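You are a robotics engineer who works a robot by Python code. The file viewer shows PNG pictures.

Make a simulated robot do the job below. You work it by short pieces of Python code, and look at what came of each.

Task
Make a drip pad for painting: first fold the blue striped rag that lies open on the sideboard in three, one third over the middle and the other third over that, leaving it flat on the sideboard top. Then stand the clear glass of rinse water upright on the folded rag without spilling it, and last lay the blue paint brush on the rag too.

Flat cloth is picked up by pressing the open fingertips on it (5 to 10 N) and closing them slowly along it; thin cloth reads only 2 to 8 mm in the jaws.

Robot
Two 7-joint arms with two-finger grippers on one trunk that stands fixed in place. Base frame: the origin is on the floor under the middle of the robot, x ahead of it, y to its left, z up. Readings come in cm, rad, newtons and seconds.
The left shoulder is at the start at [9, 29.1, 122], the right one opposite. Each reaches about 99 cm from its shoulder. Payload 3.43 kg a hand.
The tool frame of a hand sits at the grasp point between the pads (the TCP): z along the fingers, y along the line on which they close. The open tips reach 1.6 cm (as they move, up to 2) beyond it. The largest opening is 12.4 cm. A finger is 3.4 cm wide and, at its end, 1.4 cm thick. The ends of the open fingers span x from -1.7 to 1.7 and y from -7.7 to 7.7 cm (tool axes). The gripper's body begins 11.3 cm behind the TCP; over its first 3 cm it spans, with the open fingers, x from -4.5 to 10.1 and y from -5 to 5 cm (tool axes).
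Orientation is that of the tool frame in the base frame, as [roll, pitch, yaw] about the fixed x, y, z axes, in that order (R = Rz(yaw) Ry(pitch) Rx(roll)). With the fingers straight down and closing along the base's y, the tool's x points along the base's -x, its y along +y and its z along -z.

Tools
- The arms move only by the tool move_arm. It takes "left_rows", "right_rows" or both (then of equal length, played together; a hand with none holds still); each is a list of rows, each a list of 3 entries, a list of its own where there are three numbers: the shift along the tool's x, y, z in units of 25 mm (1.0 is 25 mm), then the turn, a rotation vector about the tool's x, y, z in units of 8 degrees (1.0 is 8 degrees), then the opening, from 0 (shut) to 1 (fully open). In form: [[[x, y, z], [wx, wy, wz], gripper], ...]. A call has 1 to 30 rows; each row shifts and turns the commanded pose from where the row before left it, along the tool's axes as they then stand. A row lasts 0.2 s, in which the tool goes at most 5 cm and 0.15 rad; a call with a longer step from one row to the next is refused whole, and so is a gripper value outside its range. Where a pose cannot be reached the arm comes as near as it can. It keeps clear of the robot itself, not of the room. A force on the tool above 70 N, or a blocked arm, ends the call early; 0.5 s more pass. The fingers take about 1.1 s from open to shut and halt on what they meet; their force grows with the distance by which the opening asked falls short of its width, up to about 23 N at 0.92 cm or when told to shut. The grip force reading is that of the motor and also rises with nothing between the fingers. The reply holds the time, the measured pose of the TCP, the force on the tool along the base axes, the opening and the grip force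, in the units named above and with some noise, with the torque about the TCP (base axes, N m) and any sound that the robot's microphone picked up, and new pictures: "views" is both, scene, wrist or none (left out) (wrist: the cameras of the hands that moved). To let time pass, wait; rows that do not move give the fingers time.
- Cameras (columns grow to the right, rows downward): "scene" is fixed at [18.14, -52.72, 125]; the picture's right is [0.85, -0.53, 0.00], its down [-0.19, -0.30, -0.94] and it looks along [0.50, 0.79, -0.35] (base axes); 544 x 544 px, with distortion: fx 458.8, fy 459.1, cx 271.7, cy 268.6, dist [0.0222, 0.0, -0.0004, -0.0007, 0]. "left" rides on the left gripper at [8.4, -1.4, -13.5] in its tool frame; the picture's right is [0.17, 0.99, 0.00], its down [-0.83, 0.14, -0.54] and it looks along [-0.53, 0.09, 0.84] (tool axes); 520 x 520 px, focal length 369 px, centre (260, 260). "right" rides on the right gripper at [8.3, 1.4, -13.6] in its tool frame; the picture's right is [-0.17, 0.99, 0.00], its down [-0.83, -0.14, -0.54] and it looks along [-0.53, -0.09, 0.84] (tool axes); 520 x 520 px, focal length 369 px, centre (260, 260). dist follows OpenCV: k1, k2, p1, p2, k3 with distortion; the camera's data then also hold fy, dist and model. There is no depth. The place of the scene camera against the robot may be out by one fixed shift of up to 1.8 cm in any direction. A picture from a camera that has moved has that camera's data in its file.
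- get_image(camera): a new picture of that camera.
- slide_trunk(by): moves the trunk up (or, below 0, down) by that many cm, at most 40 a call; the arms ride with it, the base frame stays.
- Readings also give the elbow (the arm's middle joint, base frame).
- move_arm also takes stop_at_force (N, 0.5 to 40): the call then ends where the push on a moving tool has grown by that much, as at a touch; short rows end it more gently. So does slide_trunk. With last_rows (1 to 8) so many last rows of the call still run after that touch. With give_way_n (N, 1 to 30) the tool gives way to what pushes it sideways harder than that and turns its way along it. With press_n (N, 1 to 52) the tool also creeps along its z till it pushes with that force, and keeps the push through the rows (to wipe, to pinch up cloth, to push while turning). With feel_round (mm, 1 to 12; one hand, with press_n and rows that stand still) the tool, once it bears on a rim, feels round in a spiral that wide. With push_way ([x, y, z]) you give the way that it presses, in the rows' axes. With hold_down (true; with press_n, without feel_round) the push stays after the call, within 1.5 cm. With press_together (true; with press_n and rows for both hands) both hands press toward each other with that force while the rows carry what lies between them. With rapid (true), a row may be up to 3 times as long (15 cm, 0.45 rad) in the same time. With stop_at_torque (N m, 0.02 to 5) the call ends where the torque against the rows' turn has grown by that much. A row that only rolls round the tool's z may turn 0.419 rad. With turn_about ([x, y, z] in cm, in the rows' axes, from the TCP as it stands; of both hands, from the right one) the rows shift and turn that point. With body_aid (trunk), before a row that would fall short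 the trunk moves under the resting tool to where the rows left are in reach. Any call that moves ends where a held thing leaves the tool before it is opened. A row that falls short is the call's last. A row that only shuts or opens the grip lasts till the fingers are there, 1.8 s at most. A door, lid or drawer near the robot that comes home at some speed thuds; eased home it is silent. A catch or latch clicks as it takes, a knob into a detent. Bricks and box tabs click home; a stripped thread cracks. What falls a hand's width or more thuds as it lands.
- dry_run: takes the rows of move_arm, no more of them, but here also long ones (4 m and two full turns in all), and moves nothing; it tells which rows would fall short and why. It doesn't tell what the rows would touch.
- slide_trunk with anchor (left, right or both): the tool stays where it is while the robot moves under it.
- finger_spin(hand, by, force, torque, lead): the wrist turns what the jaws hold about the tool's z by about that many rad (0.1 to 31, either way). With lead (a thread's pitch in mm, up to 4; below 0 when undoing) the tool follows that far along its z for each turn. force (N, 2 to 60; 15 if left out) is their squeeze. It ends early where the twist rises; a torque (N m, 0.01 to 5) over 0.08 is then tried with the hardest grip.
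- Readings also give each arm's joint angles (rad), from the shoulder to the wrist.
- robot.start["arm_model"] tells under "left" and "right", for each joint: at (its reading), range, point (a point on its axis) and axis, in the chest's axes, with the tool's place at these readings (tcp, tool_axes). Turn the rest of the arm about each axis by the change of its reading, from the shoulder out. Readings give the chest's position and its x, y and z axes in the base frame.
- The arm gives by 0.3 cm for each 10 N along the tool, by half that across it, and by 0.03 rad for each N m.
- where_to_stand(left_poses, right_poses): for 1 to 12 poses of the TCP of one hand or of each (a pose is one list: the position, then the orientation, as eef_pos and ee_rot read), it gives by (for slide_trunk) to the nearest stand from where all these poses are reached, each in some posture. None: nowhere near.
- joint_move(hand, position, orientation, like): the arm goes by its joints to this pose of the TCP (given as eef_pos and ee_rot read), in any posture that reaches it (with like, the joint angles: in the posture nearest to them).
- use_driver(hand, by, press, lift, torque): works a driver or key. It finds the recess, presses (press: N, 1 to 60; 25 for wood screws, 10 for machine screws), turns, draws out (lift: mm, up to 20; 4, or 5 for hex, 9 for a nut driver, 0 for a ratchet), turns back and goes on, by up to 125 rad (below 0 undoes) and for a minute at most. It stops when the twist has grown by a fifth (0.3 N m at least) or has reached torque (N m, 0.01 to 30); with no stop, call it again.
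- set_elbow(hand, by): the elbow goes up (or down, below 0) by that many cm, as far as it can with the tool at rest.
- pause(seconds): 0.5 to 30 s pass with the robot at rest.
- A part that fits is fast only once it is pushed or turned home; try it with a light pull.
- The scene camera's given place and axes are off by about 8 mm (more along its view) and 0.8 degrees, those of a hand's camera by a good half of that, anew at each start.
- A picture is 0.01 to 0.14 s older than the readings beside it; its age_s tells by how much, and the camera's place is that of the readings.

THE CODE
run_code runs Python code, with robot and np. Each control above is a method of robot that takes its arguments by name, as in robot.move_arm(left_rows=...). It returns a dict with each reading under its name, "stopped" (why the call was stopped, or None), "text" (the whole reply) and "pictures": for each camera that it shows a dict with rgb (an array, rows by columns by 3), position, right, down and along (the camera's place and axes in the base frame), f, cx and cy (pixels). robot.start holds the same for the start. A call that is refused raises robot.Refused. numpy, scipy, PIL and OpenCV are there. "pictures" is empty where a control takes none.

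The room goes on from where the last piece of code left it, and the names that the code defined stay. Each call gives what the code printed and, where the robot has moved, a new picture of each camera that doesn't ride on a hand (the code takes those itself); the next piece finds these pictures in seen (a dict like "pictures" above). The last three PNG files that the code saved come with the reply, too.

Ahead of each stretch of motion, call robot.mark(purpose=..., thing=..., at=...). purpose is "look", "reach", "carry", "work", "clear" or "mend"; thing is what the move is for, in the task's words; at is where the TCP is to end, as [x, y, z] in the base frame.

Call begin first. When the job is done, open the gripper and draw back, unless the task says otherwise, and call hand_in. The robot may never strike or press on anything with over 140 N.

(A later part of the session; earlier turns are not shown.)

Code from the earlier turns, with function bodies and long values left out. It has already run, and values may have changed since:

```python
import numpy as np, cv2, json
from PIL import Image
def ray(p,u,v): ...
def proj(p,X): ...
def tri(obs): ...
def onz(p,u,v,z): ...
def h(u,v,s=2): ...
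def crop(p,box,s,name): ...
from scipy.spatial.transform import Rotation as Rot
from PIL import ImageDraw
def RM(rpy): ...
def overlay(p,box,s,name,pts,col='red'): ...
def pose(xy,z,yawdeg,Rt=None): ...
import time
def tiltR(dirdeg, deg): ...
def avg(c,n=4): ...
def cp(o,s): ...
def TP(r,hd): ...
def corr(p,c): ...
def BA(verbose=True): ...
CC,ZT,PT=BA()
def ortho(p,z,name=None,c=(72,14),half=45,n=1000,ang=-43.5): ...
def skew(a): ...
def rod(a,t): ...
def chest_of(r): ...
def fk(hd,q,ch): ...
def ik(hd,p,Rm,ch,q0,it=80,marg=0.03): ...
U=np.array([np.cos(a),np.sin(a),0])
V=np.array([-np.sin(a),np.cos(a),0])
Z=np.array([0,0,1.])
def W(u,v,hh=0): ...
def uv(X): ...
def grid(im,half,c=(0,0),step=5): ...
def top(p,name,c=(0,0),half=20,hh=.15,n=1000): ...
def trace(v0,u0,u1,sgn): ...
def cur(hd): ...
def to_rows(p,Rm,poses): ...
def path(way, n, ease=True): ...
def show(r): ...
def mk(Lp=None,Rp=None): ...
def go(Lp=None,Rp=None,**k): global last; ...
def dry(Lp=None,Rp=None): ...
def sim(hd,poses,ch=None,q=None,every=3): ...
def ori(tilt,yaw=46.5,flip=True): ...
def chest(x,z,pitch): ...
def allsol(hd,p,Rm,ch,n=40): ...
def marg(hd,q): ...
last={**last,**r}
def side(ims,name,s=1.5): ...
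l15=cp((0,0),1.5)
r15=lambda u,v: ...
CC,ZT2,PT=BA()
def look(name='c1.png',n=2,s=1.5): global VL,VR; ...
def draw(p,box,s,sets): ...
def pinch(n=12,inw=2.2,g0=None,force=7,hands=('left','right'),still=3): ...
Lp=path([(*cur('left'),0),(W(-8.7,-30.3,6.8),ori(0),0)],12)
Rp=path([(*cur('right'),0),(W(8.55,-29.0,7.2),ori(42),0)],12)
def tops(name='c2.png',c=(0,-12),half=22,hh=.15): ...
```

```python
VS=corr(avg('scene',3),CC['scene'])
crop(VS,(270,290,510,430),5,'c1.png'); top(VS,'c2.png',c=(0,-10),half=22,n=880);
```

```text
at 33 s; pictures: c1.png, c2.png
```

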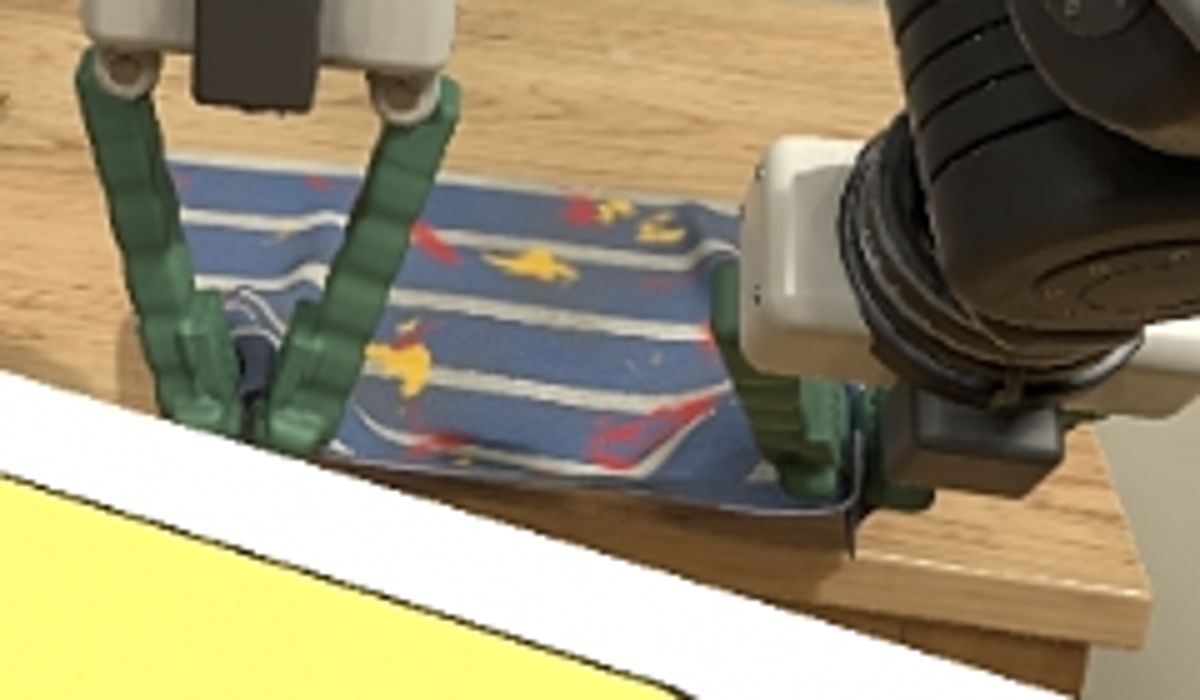

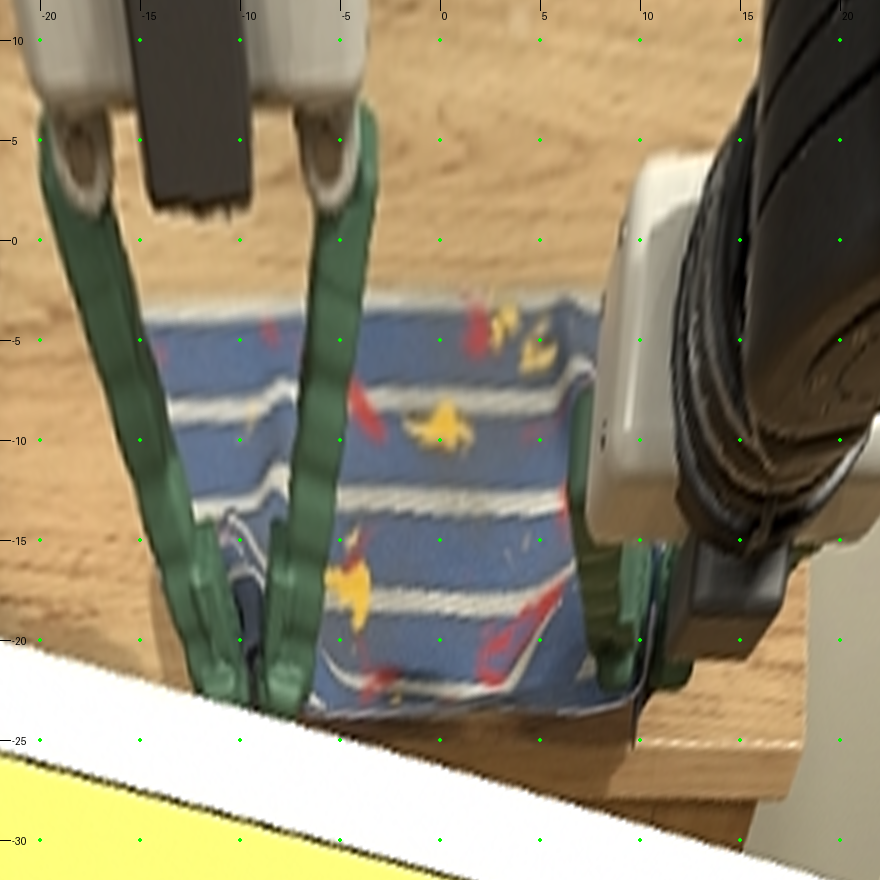

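```python
Lw=[(*cur('left'),0),(W(-8.7,-27,10),ori(-10),0),(W(-8.7,-22,11.5),ori(-20),0)]
Rw=[(*cur('right'),0),(W(8.55,-26.3,10.2),ori(30),0),(W(8.55,-21.8,11.7),ori(17),0)]
Lp=path(Lw,9);Rp=path(Rw,9)
dry(Lp+path([Lw[-1],(W(-8.7,-14,5),ori(-32),0)],8),Rp+path([Rw[-1],(W(8.55,-15,4.5),ori(3),0)],8))
robot.mark(purpose='work',thing='blue striped rag',at=list(map(float,W(8.55,-21.8,11.7))))
r=go(Lp,Rp)
look()
VS=corr(avg('scene',2),CC['scene']); crop(VS,(270,270,510,430),5,'c2.png')
```

```text
right hand would fall short: row 16, 17 (row 16: the arm would meet the robot's body; short by 0.7 cm and 0.017 rad; the last pose is in reach with the trunk moved by 5.0 cm; with body_aid the robot looks for a place from which the rows are in reach)
left uvh [ -8.7  -22.03  11.44] tilt v -20.3 u -0.1 F [1.4, -0.2, 1.1] w 0.28 gf 2.7 q [2.59, 0.075, -1.847, 1.292, -1.239, 0.73, 0.543] el [47.65, 28.95, 123.21]
right uvh [  8.43 -21.67  11.55] tilt v 17.2 u 0.2 F [1.2, -1.0, 1.7] w 0.26 gf 22.9 q [2.478, 0.382, -1.634, 1.389, -1.347, 0.155, -1.339] el [46.83, -40.6, 119.43]
t 36.2 stopped None chest [9.62, -0.0, 111.86] [-25.5, 33.6]
["left joints allow a turn about the tool's z of: [3.491, -2.443]", "right joints allow a turn about the tool's z of: [4.363, -2.094]"]
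at 39 s; pictures: scene, c1.png, c2.png
```

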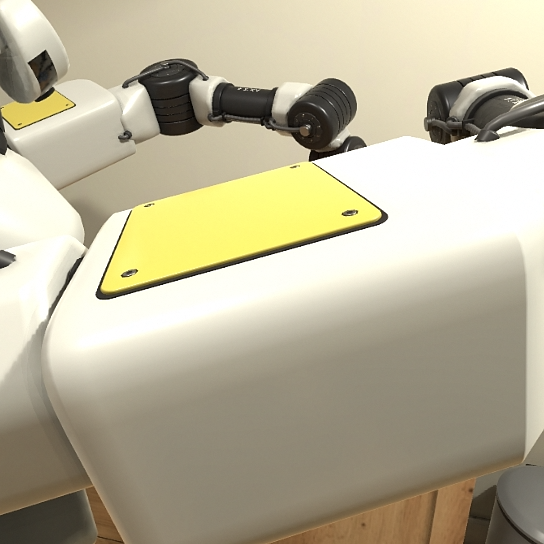

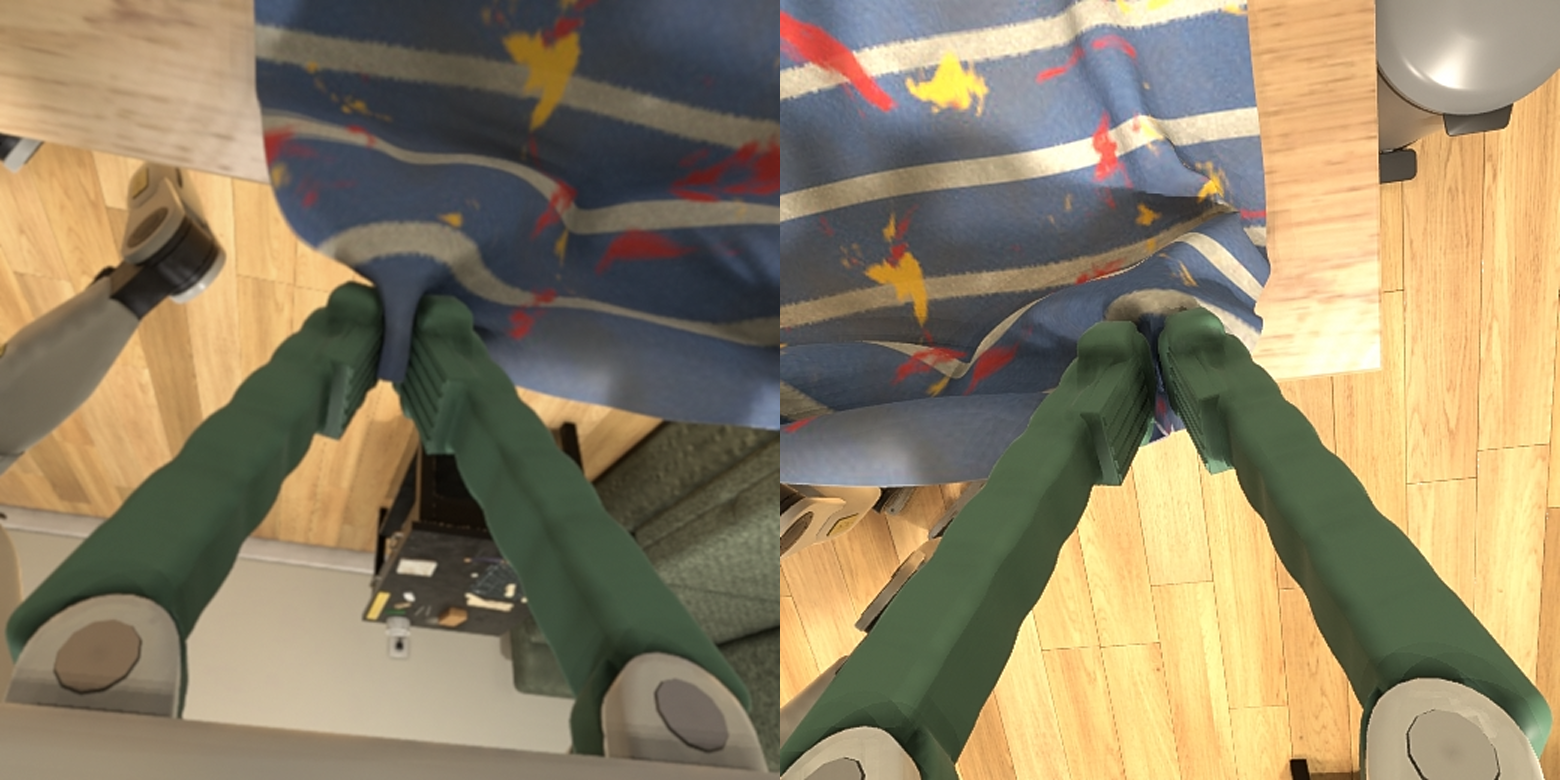

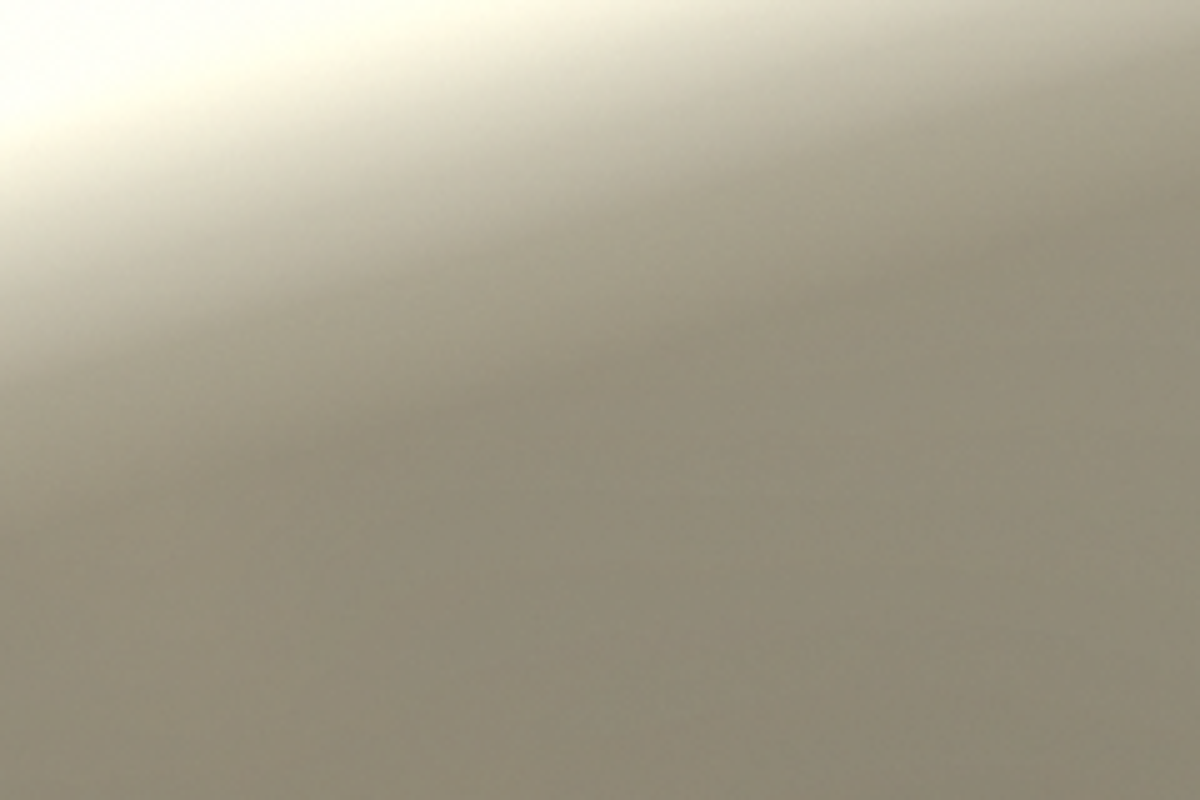

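```python
tops('c1.png',c=(0,-15),half=20)
for nm,a,b in[('yellow star',(551,62),(897,272)),('red at s2',(560,205),(930,358)),('yellow streak',(561,245),(938,388))]:
    X,e=tri([(VL,*l15(*a)),(VR,*r15(*b))]); print(nm,uv(X),e)
for t in(5,8,11,14):
  for v in(-15,-13):
    print(t,v,end=' '); dry(None,path([(*cur('right'),0),(W(8.55,v-3,9),ori((t+17)/2),0),(W(8.55,v,4.5),ori(t),0)],8))
```

```text
yellow star [ -4.4  -17.11   0.64] [0.01, 0.01]
red at s2 [ -2.71 -21.08   2.9 ] [0.0, 0.0]
yellow streak [ -2.27 -22.32   3.69] [0.03, 0.03]
5 -15 right hand would fall short: row 8 (row 8: the arm would meet the robot's body; short by 0.8 cm and 0.017 rad; the last pose is in reach with the trunk moved by -5.0 cm; with body_aid the robot looks for a place from which the rows are in reach)
5 -13 right hand would fall short: row 6, 7, 8 (row 6: the arm would meet the robot's body; short by 0.6 cm and 0.017 rad; another posture of the arm reaches the last pose; with body_aid the robot looks for a place from which the rows are in reach)
8 -15 every row is in reach
8 -13 right hand would fall short: row 7, 8 (row 7: the arm would meet the robot's body; short by 0.5 cm and 0.0 rad; another posture of the arm reaches the last pose; with body_aid the robot looks for a place from which the rows are in reach)
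11 -15 every row is in reach
11 -13 every row is in reach
14 -15 every row is in reach
14 -13 every row is in reach
at 44 s; pictures: scene, c1.png
```

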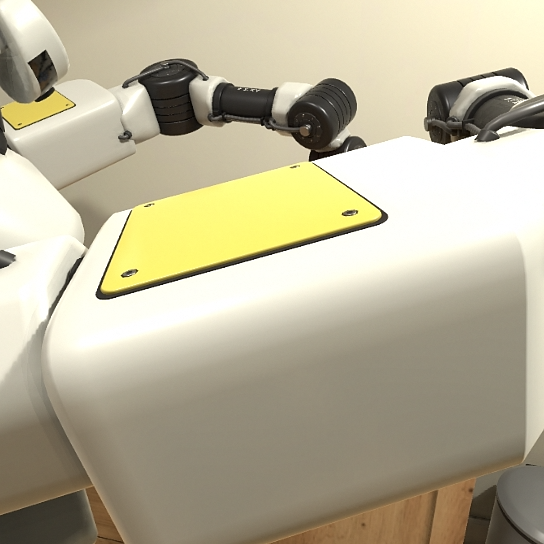

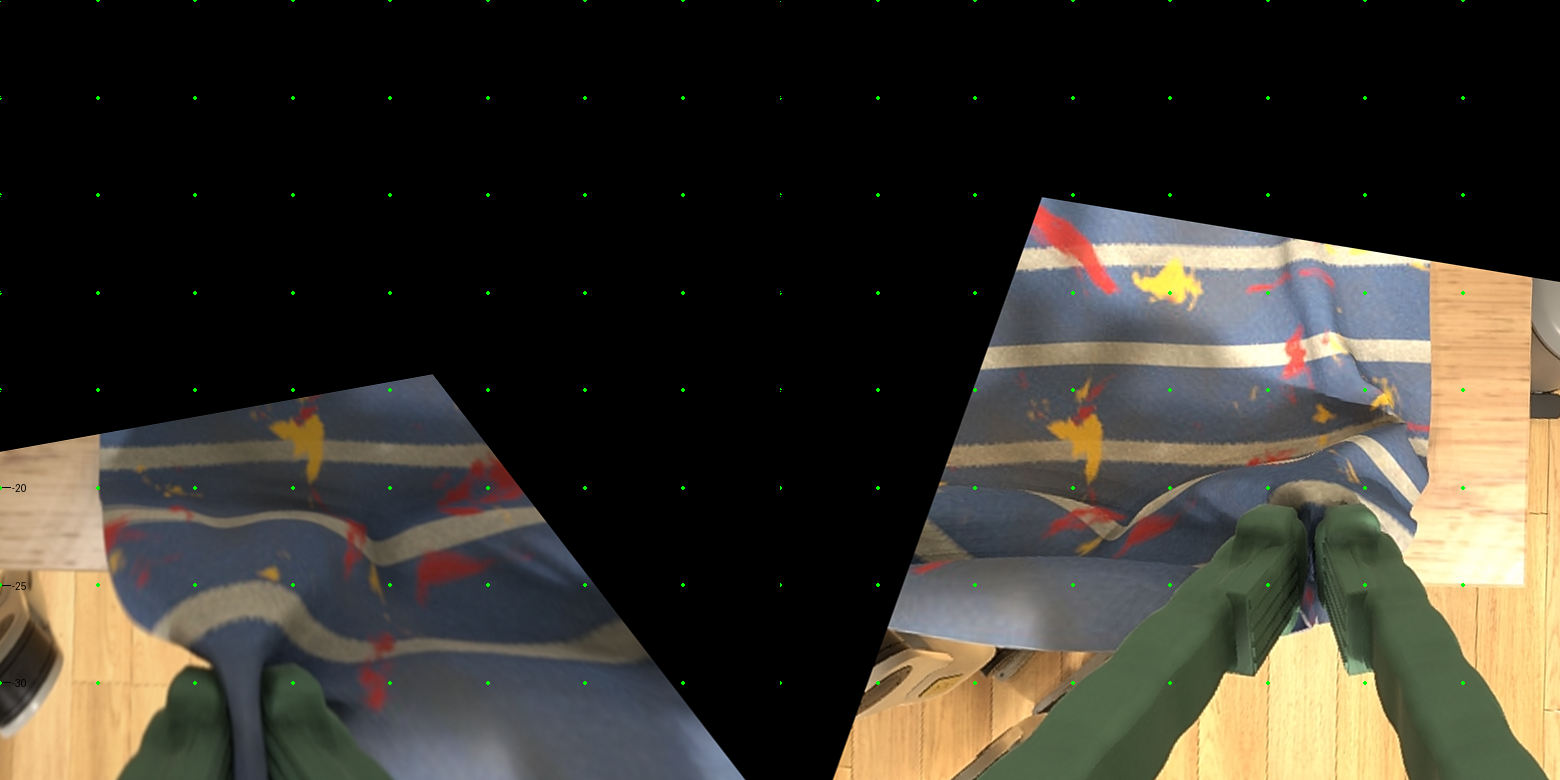

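```python
Lp=path([(*cur('left'),0),(W(-8.7,-18.2,8.8),ori(-28),0),(W(-8.7,-16.3,5.2),ori(-35),0)],8)
Rp=path([(*cur('right'),0),(W(8.55,-18.6,8.8),ori(10),0),(W(8.55,-17,5.0),ori(4),0)],8)
dry(Lp,Rp)
robot.mark(purpose='work',thing='blue striped rag',at=list(map(float,W(8.55,-17,5))))
r=go(Lp,Rp)
look(); tops('c2.png',c=(0,-15),half=20)
```

```text
every row is in reach
left uvh [ -8.59 -16.19   5.28] tilt v -34.8 u 0.0 F [0.0, -1.0, -0.1] w 0.28 gf 2.4 q [2.443, 0.098, -2.018, 1.014, -1.148, 1.0, 0.278] el [49.25, 29.98, 117.43]
right uvh [  8.71 -17.1    5.13] tilt v 4.1 u 0.0 F [-0.6, -0.5, 0.3] w 0.26 gf 23.2 q [2.51, -0.033, -2.112, 0.845, -1.257, 0.569, -1.47] el [48.39, -25.12, 119.87]
t 49.4 stopped None chest [9.54, -0.16, 111.79] [-25.5, 33.6]
["left joints allow a turn about the tool's z of: [4.014, -2.967]", "right joints allow a turn about the tool's z of: [4.538, -0.524]"]
at 50 s; pictures: scene, c1.png, c2.png
```

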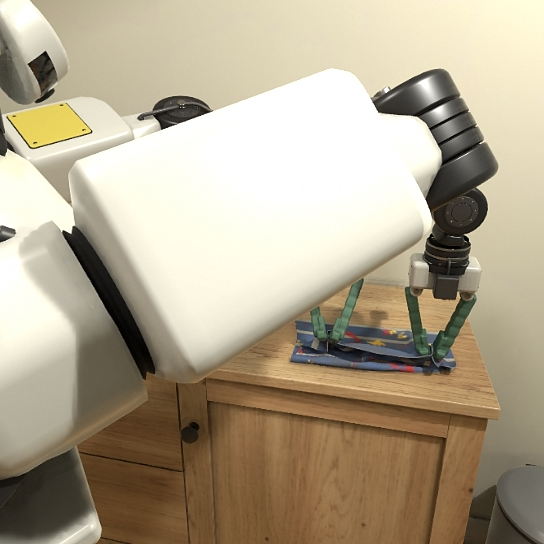

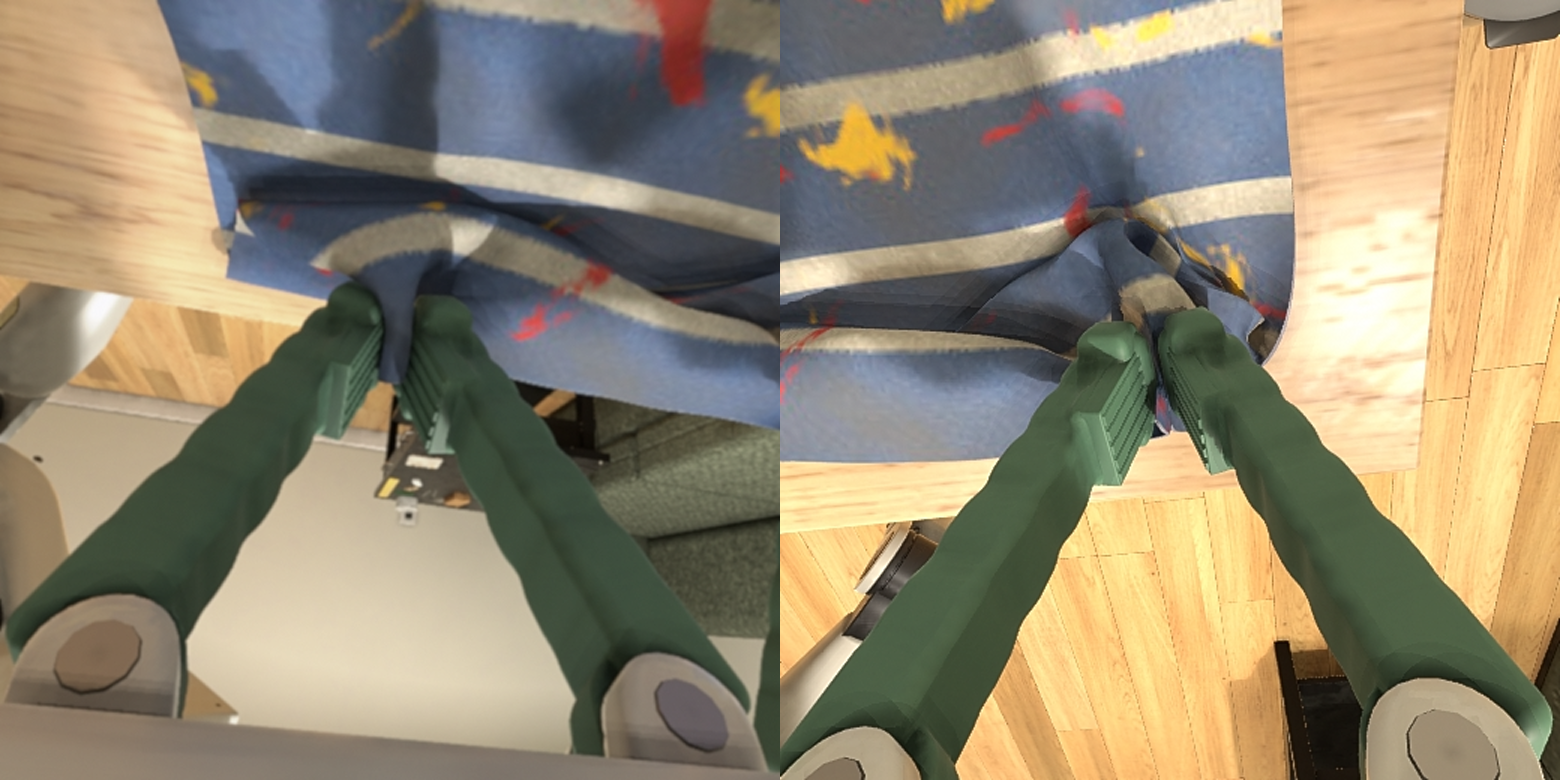

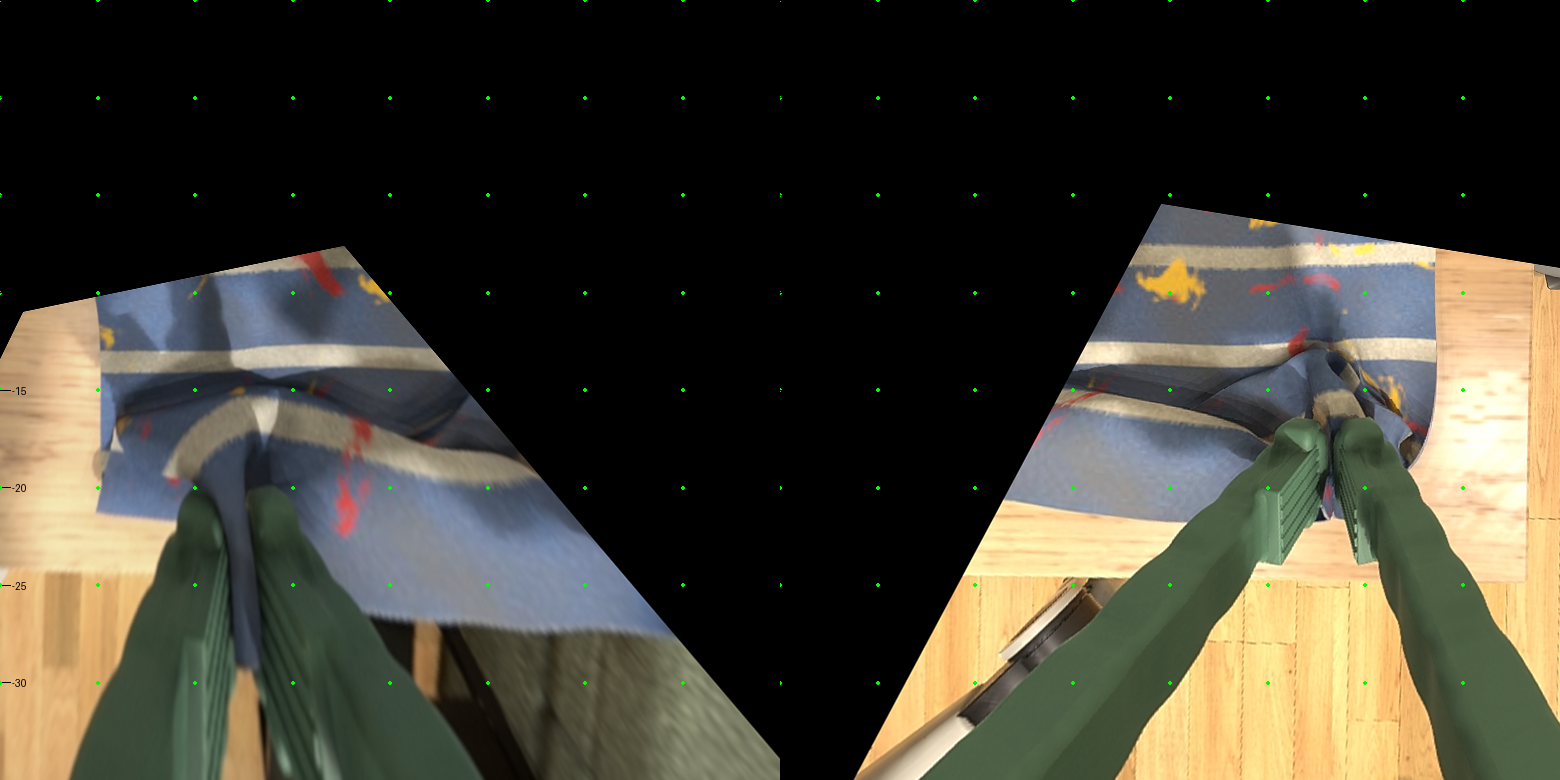

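```python
VS=corr(avg('scene',4),CC['scene']); crop(VS,(280,300,470,390),8,'c1.png'); top(VS,'c2.png',c=(0,-12),half=20,n=880);
```

```text
at 50 s; pictures: c1.png, c2.png
```

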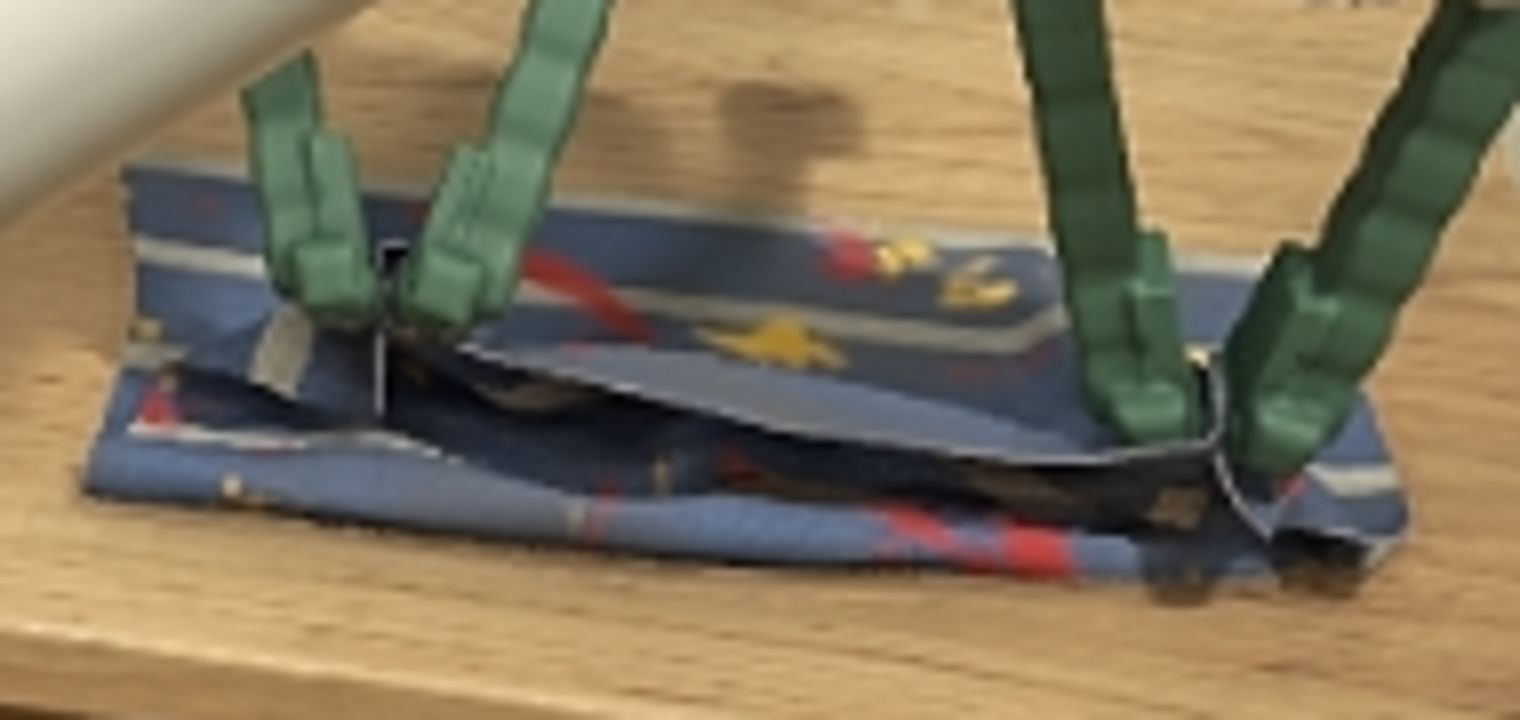

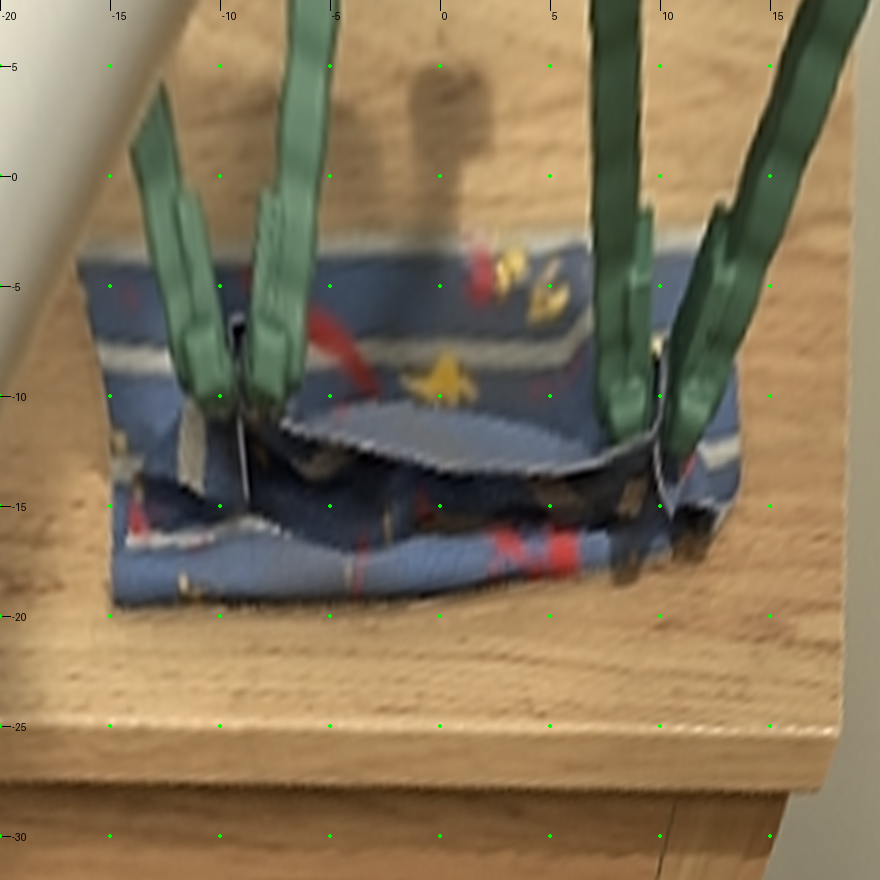

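```python
def chain_sim(Lb,Lr,phi,dv,hh,Lf=9.0,ds=.5,damp=4.,mu=.6,T=1.6):
    # batch: flap from crease top (0,.9); edge held at (dv,hh) with rigid length Lr, turned by phi from face-up
    Lb,Lr,phi,dv,hh=[np.array(a,float) for a in np.broadcast_arrays(Lb,Lr,phi,dv,hh)]
    B=len(Lb); n=int(Lf/ds)+1; g=981.; dt=2e-4
    e=np.stack([-np.cos(np.radians(phi)),np.sin(np.radians(phi))],1)   # direction toward the free edge
    s=(np.arange(n)[::-1]*ds)[None,:,None]; tip=np.stack([dv,hh],1)[:,None]
    held=(s[...,0]<=Lr[:,None]+1e-6); Xh=tip-s*e[:,None]
    X=Xh.copy()
    for b in range(B):
        k=np.argmax(held[b]); t=np.linspace(0,1,k+1)[:,None]; p0=np.array([0,.9]);p3=Xh[b,k];L_=k*ds/3
        X[b,:k+1]=(1-t)**3*p0+3*(1-t)**2*t*(p0+[L_,0])+3*(1-t)*t*t*(p3-e[b]*L_)+t**3*p3
    Vv=np.zeros_like(X); kb=(g*Lb**3/ds**2)[:,None]; ks=4e6; out=None
    for it in range(int((.5+T)/dt)):
        hold=it*dt<.5
        if not hold and out is None: out=X.copy()
        d=np.diff(X,axis=1);l=np.linalg.norm(d,axis=2,keepdims=True);t=d/l
        f=(ks*(l-ds)+300*(np.diff(Vv,axis=1)*t).sum(2,keepdims=True))*t;F=np.zeros_like(X);F[:,:-1]+=f;F[:,1:]-=f
        th=np.arctan2(t[:,:-1,0]*t[:,1:,1]-t[:,:-1,1]*t[:,1:,0],(t[:,:-1]*t[:,1:]).sum(2));M=(kb*th)[...,None]
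        nn=np.stack([-t[...,1],t[...,0]],2)/l
        F[:,:-2]-=M*nn[:,:-1];F[:,2:]-=M*nn[:,1:];F[:,1:-1]+=M*(nn[:,:-1]+nn[:,1:])
        F[...,1]-=g; Vv+=dt*F; Vv*=1-dt*(40 if hold else damp)
        c=(X[...,1]+dt*Vv[...,1]<0); imp=np.where(c,-Vv[...,1]-X[...,1]/dt,0); Vv[...,1]+=imp
        if not hold: Vv[...,0]-=np.sign(Vv[...,0])*np.minimum(np.abs(Vv[...,0]),mu*imp)
        Vv[:,0]=0
        if hold: Vv[held]=0
        X+=dt*Vv
    return out,X
cases=[];Lf=9.
for Lb in(.7,1.0):
  for Lr in(2,3.5,5):
    for phi in(35,50,65,80,95,110):
      for el in(12,35):
        Lfree=(Lf-Lr)*(.90-.1*(110-phi)/75); p3=np.array([0,.9])+Lfree*np.array([np.cos(np.radians(el)),np.sin(np.radians(el))])
        e=np.array([-np.cos(np.radians(phi)),np.sin(np.radians(phi))]); tp=p3+Lr*e; cases.append((Lb,Lr,phi,tp[0],tp[1],el))
cs=np.array(cases); t0=time.time(); X0,X1=chain_sim(*cs[:,:5].T); print(time.time()-t0)
for i in range(0,len(cs),12): print('Lb,Lr',cs[i,:2],'low ',X1[i:i+12:2,-1,0].round(1),'high',X1[i+1:i+12:2,-1,0].round(1))
img=Image.new('RGB',(1440,720),'white');d=ImageDraw.Draw(img)
for i in range(len(cs)):
    ox,oy=(i%12)*120+8,(i//12)*120+110
    d.line([(ox+x*11,oy-y*11) for x,y in X0[i]],fill='red');d.line([(ox+x*11,oy-y*11) for x,y in X1[i]],fill='blue');d.text((ox,oy-105),str(cs[i,[0,1,2,5]]),fill='black')
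img.save('c1.png')
```

```text
7.051576375961304
Lb,Lr [0.7 2. ] low  [3.9 4.3 5.2 5.1 4.5 8.6] high [2.  2.9 2.8 5.2 8.6 8.6]
Lb,Lr [0.7 3.5] low  [1.3 1.7 2.5 3.  5.  8.6] high [0.  0.3 2.1 1.2 8.7 8.5]
Lb,Lr [0.7 5. ] low  [-1.4 -1.1 -0.1  0.7  1.3  8.6] high [-2.  -1.6 -0.6 -1.3  5.1  4.3]
Lb,Lr [1. 2.] low  [8.8 8.7 8.7 8.7 8.5 8.5] high [2.7 3.1 8.7 3.2 8.7 8.7]
Lb,Lr [1.  3.5] low  [1.8 2.2 3.2 8.7 8.7 8.6] high [0.6 0.7 1.7 1.9 1.9 3.3]
Lb,Lr [1. 5.] low  [-0.9 -0.4  0.4  1.3  3.3  3.8] high [-1.5 -1.3 -0.4  1.3  2.   2.6]
at 50 s; pictures: c1.png
```

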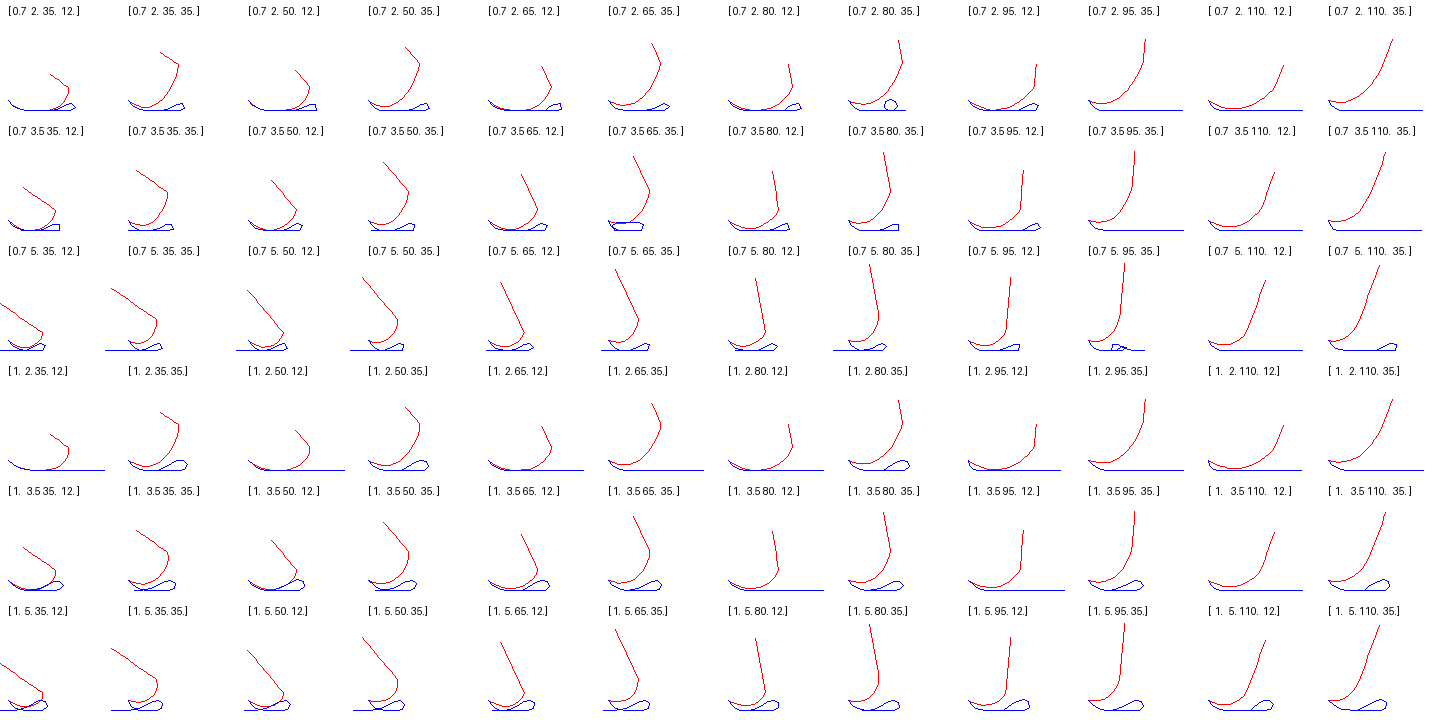

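```python
def Rz(deg): return Rot.from_euler('z',deg,degrees=True).as_matrix()
def Rax(ax,deg): return Rot.from_rotvec(np.array(ax)*np.radians(deg)).as_matrix()
PIN=np.array([0,0,1.6])
def at(u,v,hh,Rm,g=0): return (W(u,v,hh)-Rm@PIN,Rm,g)
def pin(hd): p,Rm=cur(hd); return uv(p+Rm@PIN)
print(pin('left'),pin('right'))
def oL(yaw,tilt=-40,lean=0): return Rax(V,lean)@Rz(yaw)@ori(tilt)
def oR(yaw,tilt=4,lean=0,fw=0): return Rax(U,fw)@Rax(V,lean)@Rz(yaw)@ori(tilt)
print('lean+ moves fingers to u',(Rax(V,10)@-Z)@U,' fw+ moves fingers to v',(Rax(U,10)@-Z)@V)
Lw=[(*cur('left'),0),at(-8.2,-19.5,7.5,oL(40,-38)),at(-7.6,-22,9.5,oL(85,-40)),at(-7.4,-23,9,oL(130,-40))]
Rw=[(*cur('right'),0),at(8.2,-19.5,7.5,oR(-42,4,0,2)),at(7.6,-22,9.5,oR(-90,2,0,5)),at(7.4,-23,9,oR(-138,0,5,8))]
Lp=path(Lw,22);Rp=path(Rw,22)
print([round(float(max(np.linalg.norm(r[1]) for r in rows)*np.radians(8)),3) for rows in mk(Lp,Rp).values()])
dry(Lp,Rp); qL=sim('left',Lp,every=6);qR=sim('right',Rp,every=6)
for ln,fw in((0,5),(10,8),(20,15),(25,20),(30,25)):
    print(ln,fw,end=' ');dry(Lp+path([Lw[-1],at(-7.6,-18,6.5,oL(135,-35,-5)),at(-7.8,-14.5,2.5,oL(140,-30,-15))],8),Rp+path([Rw[-1],at(7.6,-18,6.5,oR(-145,0,(5+ln)/2,(8+fw)/2)),at(7.8,-14.5,2.5,oR(-150,0,ln,fw))],8))
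```

```text
[ -8.59 -17.11   3.97] [  8.71 -16.98   3.53]
lean+ moves fingers to u -0.1736481776669303  fw+ moves fingers to v 0.17364817766693033
[0.13, 0.138]
left hand would fall short: row 18, 19, 20, 21, 22 (row 18: joint 5, 7 at its end (1 is at the shoulder); short by 0.2 cm and 0.07 rad; the last pose is in reach with the trunk moved by -5.0 cm; with body_aid the robot looks for a place from which the rows are in reach)
left 5 [ 2.3   0.43 -1.56  1.51 -1.08  0.47  0.97] err 0.00 0.000 elbow [ 47.35  42.06 113.07]
left 11 [ 2.25  0.5  -1.42  1.99 -1.07 -0.2   1.95] err 0.00 0.000 elbow [ 46.4   44.59 111.76]
left 17 [ 2.39  0.18 -1.53  2.02 -1.47 -0.51  3.  ] err 0.95 0.041 elbow [ 49.07  32.54 116.78]
left 21 [ 2.38  0.12 -1.54  1.8  -1.47 -0.44  3.  ] err 5.22 0.212 elbow [ 49.24  30.2  116.64]
right 5 [ 2.53  0.07 -1.92  1.   -1.38  0.39 -0.9 ] err 0.00 0.000 elbow [ 48.27 -28.99 121.08]
right 11 [ 2.55  0.16 -1.8   1.13 -1.47  0.31 -0.07] err 0.01 0.001 elbow [ 47.88 -32.31 122.  ]
right 17 [ 2.53  0.23 -1.76  1.17 -1.47  0.35  0.65] err 0.00 0.000 elbow [ 47.76 -34.92 121.38]
right 21 [ 2.49  0.27 -1.7   1.19 -1.47  0.33  0.96] err 0.01 0.000 elbow [ 47.8  -36.6  120.15]
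0 5 left hand would fall short: row 18, 19, 20, 21, 22 (row 18: joint 5, 7 at its end (1 is at the shoulder); short by 0.2 cm and 0.07 rad; another posture of the arm reaches the last pose; with body_aid the robot looks for a place from which the rows are in reach)
right hand would fall short: row 29, 30 (row 29: the arm would meet the robot's body; short by 0.7 cm and 0.017 rad; the last pose is in reach with the trunk moved by 5.0 cm; with body_aid the robot looks for a place from which the rows are in reach)
10 8 left hand would fall short: row 18, 19, 20, 21, 22 (row 18: joint 5, 7 at its end (1 is at the shoulder); short by 0.2 cm and 0.07 rad; another posture of the arm reaches the last pose; with body_aid the robot looks for a place from which the rows are in reach)
right hand would fall short: row 29 (row 29: the arm would meet the robot's body; short by 0.8 cm and 0.017 rad; the last pose is in reach with the trunk moved by -5.0 cm; with body_aid the robot looks for a place from which the rows are in reach)
20 15 left hand would fall short: row 18, 19, 20, 21, 22 (row 18: joint 5, 7 at its end (1 is at the shoulder); short by 0.2 cm and 0.07 rad; another posture of the arm reaches the last pose; with body_aid the robot looks for a place from which the rows are in reach)
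25 20 left hand would fall short: row 18, 19, 20, 21, 22 (row 18: joint 5, 7 at its end (1 is at the shoulder); short by 0.2 cm and 0.07 rad; another posture of the arm reaches the last pose; with body_aid the robot looks for a place from which the rows are in reach)
30 25 left hand would fall short: row 18, 19, 20, 21, 22 (row 18: joint 5, 7 at its end (1 is at the shoulder); short by 0.2 cm and 0.07 rad; another posture of the arm reaches the last pose; with body_aid the robot looks for a place from which the rows are in reach)
at 50 s; pictures: scene
```

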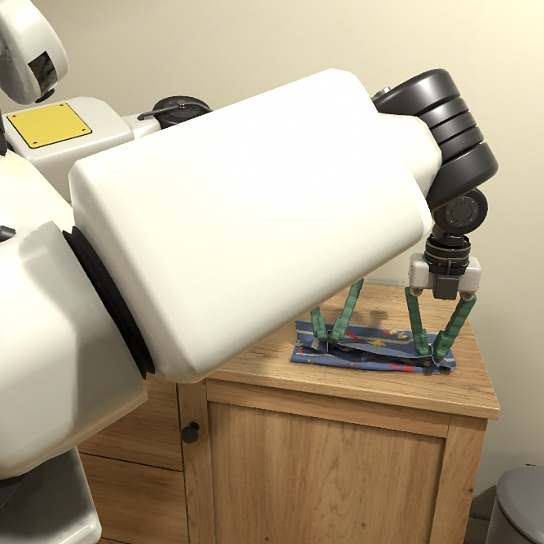

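```python
ch=chest_of(last)
def att(head,tilt,xhead):  # fingers lean by tilt toward heading head; before leaning, tool x has heading xhead
    return tiltR(head,tilt)@Rz(xhead-180)@np.diag([-1,1,-1.])
def f3(x): return np.array([x@U,x@V,x[2]]).round(2)
for pos in((-7.6,-22,9),(-7.8,-14.5,2.5)):
  print(pos)
  for head,tilt in((0,0),(-90,20),(-90,40),(-65,30),(-65,50),(-43,20),(-43,35),(-43,50),(-20,20),(-20,35),(-20,50),(10,20)):
    q=np.array([2.3,.4,-1.5,1.7,-1.1,0,1.5]);best=None
    for xh in range(110,240,5):
        p,Rm,_=at(*pos,att(head,tilt,xh)); q2,e1,e2=ik('left',p,Rm,ch,q,it=200,marg=.05)
        if e1<.1 and e2<.01: q=q2;best=(xh,f3(Rm[:,0]),f3(-Rm[:,2]),q)
        elif best: break
    print(head,tilt,best)
```

```text
(-7.6, -22, 9)
0 0 (180, array([-0.73, -0.69,  0.  ]), array([0., 0., 1.]), array([ 2.62, -0.08, -1.81,  1.31, -1.42,  0.45,  2.94]))
-90 20 (180, array([-0.73, -0.69, -0.  ]), array([-0.24,  0.25,  0.94]), array([ 2.34,  0.23, -1.41,  1.54, -1.42,  0.19,  2.93]))
-90 40 (190, array([-0.62, -0.77,  0.11]), array([-0.44,  0.47,  0.77]), array([ 1.97,  0.39, -0.99,  1.67, -1.41,  0.05,  2.95]))
-65 30 (175, array([-0.72, -0.65, -0.25]), array([-0.47,  0.18,  0.87]), array([ 2.25,  0.37, -1.34,  1.84, -1.3 , -0.09,  2.95]))
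-65 50 (190, array([-0.51, -0.84, -0.2 ]), array([-0.71,  0.28,  0.64]), array([ 1.78,  0.5 , -0.92,  2.03, -1.22, -0.35,  2.95]))
-43 20 (165, array([-0.83, -0.48, -0.3 ]), array([-0.34, -0.  ,  0.94]), array([ 2.42,  0.2 , -1.49,  1.75, -1.42, -0.05,  2.88]))
-43 35 (165, array([-0.72, -0.48, -0.51]), array([-0.57, -0.01,  0.82]), array([ 2.31,  0.34, -1.43,  2.01, -1.31, -0.34,  2.93]))
-43 50 (175, array([-0.5 , -0.62, -0.6 ]), array([-0.77, -0.01,  0.64]), array([ 1.98,  0.43, -1.2 ,  2.18, -1.3 , -0.71,  2.95]))
-20 20 (160, array([-0.86, -0.37, -0.34]), array([-0.31, -0.14,  0.94]), array([ 2.53,  0.1 , -1.61,  1.74, -1.42, -0.05,  2.88]))
-20 35 (150, array([-0.81, -0.16, -0.56]), array([-0.53, -0.23,  0.82]), array([ 2.49,  0.14, -1.62,  1.99, -1.42, -0.38,  2.9 ]))
-20 50 (135, array([-0.7 ,  0.16, -0.69]), array([-0.7 , -0.31,  0.64]), array([ 2.52,  0.1 , -1.76,  2.16, -1.42, -0.72,  2.89]))
10 20 (160, array([-0.89, -0.36, -0.3 ]), array([-0.2 , -0.27,  0.94]), array([ 2.66, -0.07, -1.77,  1.63, -1.42,  0.08,  2.91]))
(-7.8, -14.5, 2.5)
0 0 (190, array([-0.59, -0.8 ,  0.  ]), array([0., 0., 1.]), array([ 2.47,  0.01, -1.83,  1.21, -1.42,  0.32,  2.94]))
-90 20 (195, array([-0.53, -0.84,  0.09]), array([-0.24,  0.25,  0.94]), array([ 2.21,  0.3 , -1.4 ,  1.39, -1.42,  0.11,  2.93]))
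-90 40 (205, array([-0.43, -0.86,  0.27]), array([-0.44,  0.47,  0.77]), array([ 1.94,  0.48, -1.11,  1.49, -1.3 ,  0.12,  2.95]))
-65 30 (195, array([-0.5 , -0.86, -0.09]), array([-0.47,  0.18,  0.87]), array([ 1.96,  0.42, -1.1 ,  1.68, -1.42, -0.23,  2.95]))
-65 50 (215, array([-0.26, -0.96,  0.13]), array([-0.71,  0.28,  0.64]), array([ 1.44,  0.4 , -0.5 ,  1.82, -1.42, -0.42,  2.95]))
-43 20 (180, array([-0.68, -0.69, -0.25]), array([-0.34, -0.  ,  0.94]), array([ 2.24,  0.31, -1.46,  1.66, -1.39, -0.17,  2.89]))
-43 35 (185, array([-0.54, -0.75, -0.38]), array([-0.57, -0.01,  0.82]), array([ 2.12,  0.49, -1.42,  1.91, -1.19, -0.41,  2.95]))
-43 50 (210, array([-0.18, -0.96, -0.22]), array([-0.77, -0.01,  0.64]), array([ 1.47,  0.43, -0.7 ,  2.03, -1.32, -0.78,  2.95]))
-20 20 (175, array([-0.73, -0.6 , -0.33]), array([-0.31, -0.14,  0.94]), array([ 2.32,  0.23, -1.58,  1.67, -1.42, -0.21,  2.91]))
-20 35 (170, array([-0.67, -0.48, -0.56]), array([-0.53, -0.23,  0.82]), array([ 2.24,  0.32, -1.56,  1.92, -1.37, -0.56,  2.94]))
-20 50 (175, array([-0.47, -0.48, -0.74]), array([-0.7 , -0.31,  0.64]), array([ 1.97,  0.38, -1.38,  2.07, -1.42, -1.  ,  2.95]))
10 20 (170, array([-0.8 , -0.51, -0.32]), array([-0.2 , -0.27,  0.94]), array([ 2.47,  0.06, -1.78,  1.59, -1.42, -0.11,  2.91]))
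at 50 s; pictures: none, as the robot has not moved
```

```python
Lw=[(*cur('left'),0),at(-8.2,-19.3,7.3,att(-110,34,88)),at(-7.5,-21.7,9.2,att(-85,32,130)),at(-7.2,-22.5,9,att(-68,32,173))]
Rw=[(*cur('right'),0),at(8.2,-19.3,7.5,oR(-44,4,0,2)),at(7.5,-21.7,9.5,oR(-92,2,0,4)),at(7.2,-22.5,9.4,oR(-140,0,6,6))]
Lp=path(Lw,22);Rp=path(Rw,22)
print([round(float(max(np.linalg.norm(r[1]) for r in rows)*np.radians(8)),3) for rows in mk(Lp,Rp).values()])
L2=path([Lw[-1],at(-7.4,-18.5,6.5,att(-65,35,180)),at(-7.6,-15,2.8,att(-62,38,186))],8);R2=path([Rw[-1],at(7.4,-18.5,6.8,oR(-146,0,12,10)),at(7.6,-15,3.2,oR(-150,0,17,13))],8)
res=robot.dry_run(**mk(Lp+L2,Rp+R2))['text'];print(res); qL=sim('left',Lp+L2,every=6)
if 'every row' in res:
    robot.mark(purpose='work',thing='blue striped rag',at=list(map(float,Rw[-1][0])))
    r=go(Lp,Rp); look(); VS=corr(avg('scene',3),CC['scene']); crop(VS,(280,280,470,400),7,'c2.png')
```

```text
[0.121, 0.14]
every row is in reach
left 5 [ 2.36  0.3  -1.66  1.3  -1.2   0.64  0.88] err 0.00 0.000 elbow [ 48.56  37.21 115.2 ]
left 11 [ 2.27  0.41 -1.42  1.63 -1.19  0.25  1.79] err 0.00 0.000 elbow [ 47.67  41.2  112.74]
left 17 [ 2.23  0.4  -1.34  1.8  -1.23 -0.    2.56] err 0.00 0.000 elbow [ 47.78  41.05 111.44]
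left 23 [ 2.19  0.43 -1.32  1.84 -1.24 -0.11  2.89] err 0.02 0.001 elbow [ 47.46  42.   110.03]
left 29 [ 2.04  0.56 -1.33  1.84 -1.08 -0.2   2.83] err 0.01 0.000 elbow [ 44.87  46.86 104.99]
left uvh [ -8.12 -22.3   10.07] tilt v -14.5 u 29.0 F [-0.2, -0.2, 0.0] w 0.2 gf 22.4 q [2.229, 0.382, -1.33, 1.852, -1.264, -0.091, 2.906] el [48.1, 40.44, 111.2]
right uvh [  7.16 -22.45  11.02] tilt v 5.9 u -6.2 F [-0.1, -0.1, 0.3] w 0.26 gf 23.1 q [2.639, 0.194, -2.007, 1.175, -1.267, 0.593, 1.065] el [46.74, -33.77, 124.12]
t 54.4 stopped None chest [9.66, 0.02, 111.67] [-25.5, 33.6]
["left joints allow a turn about the tool's z of: [6.283, 0.0]", "right joints allow a turn about the tool's z of: [1.92, -4.363]"]
at 57 s; pictures: scene, c1.png, c2.png
```

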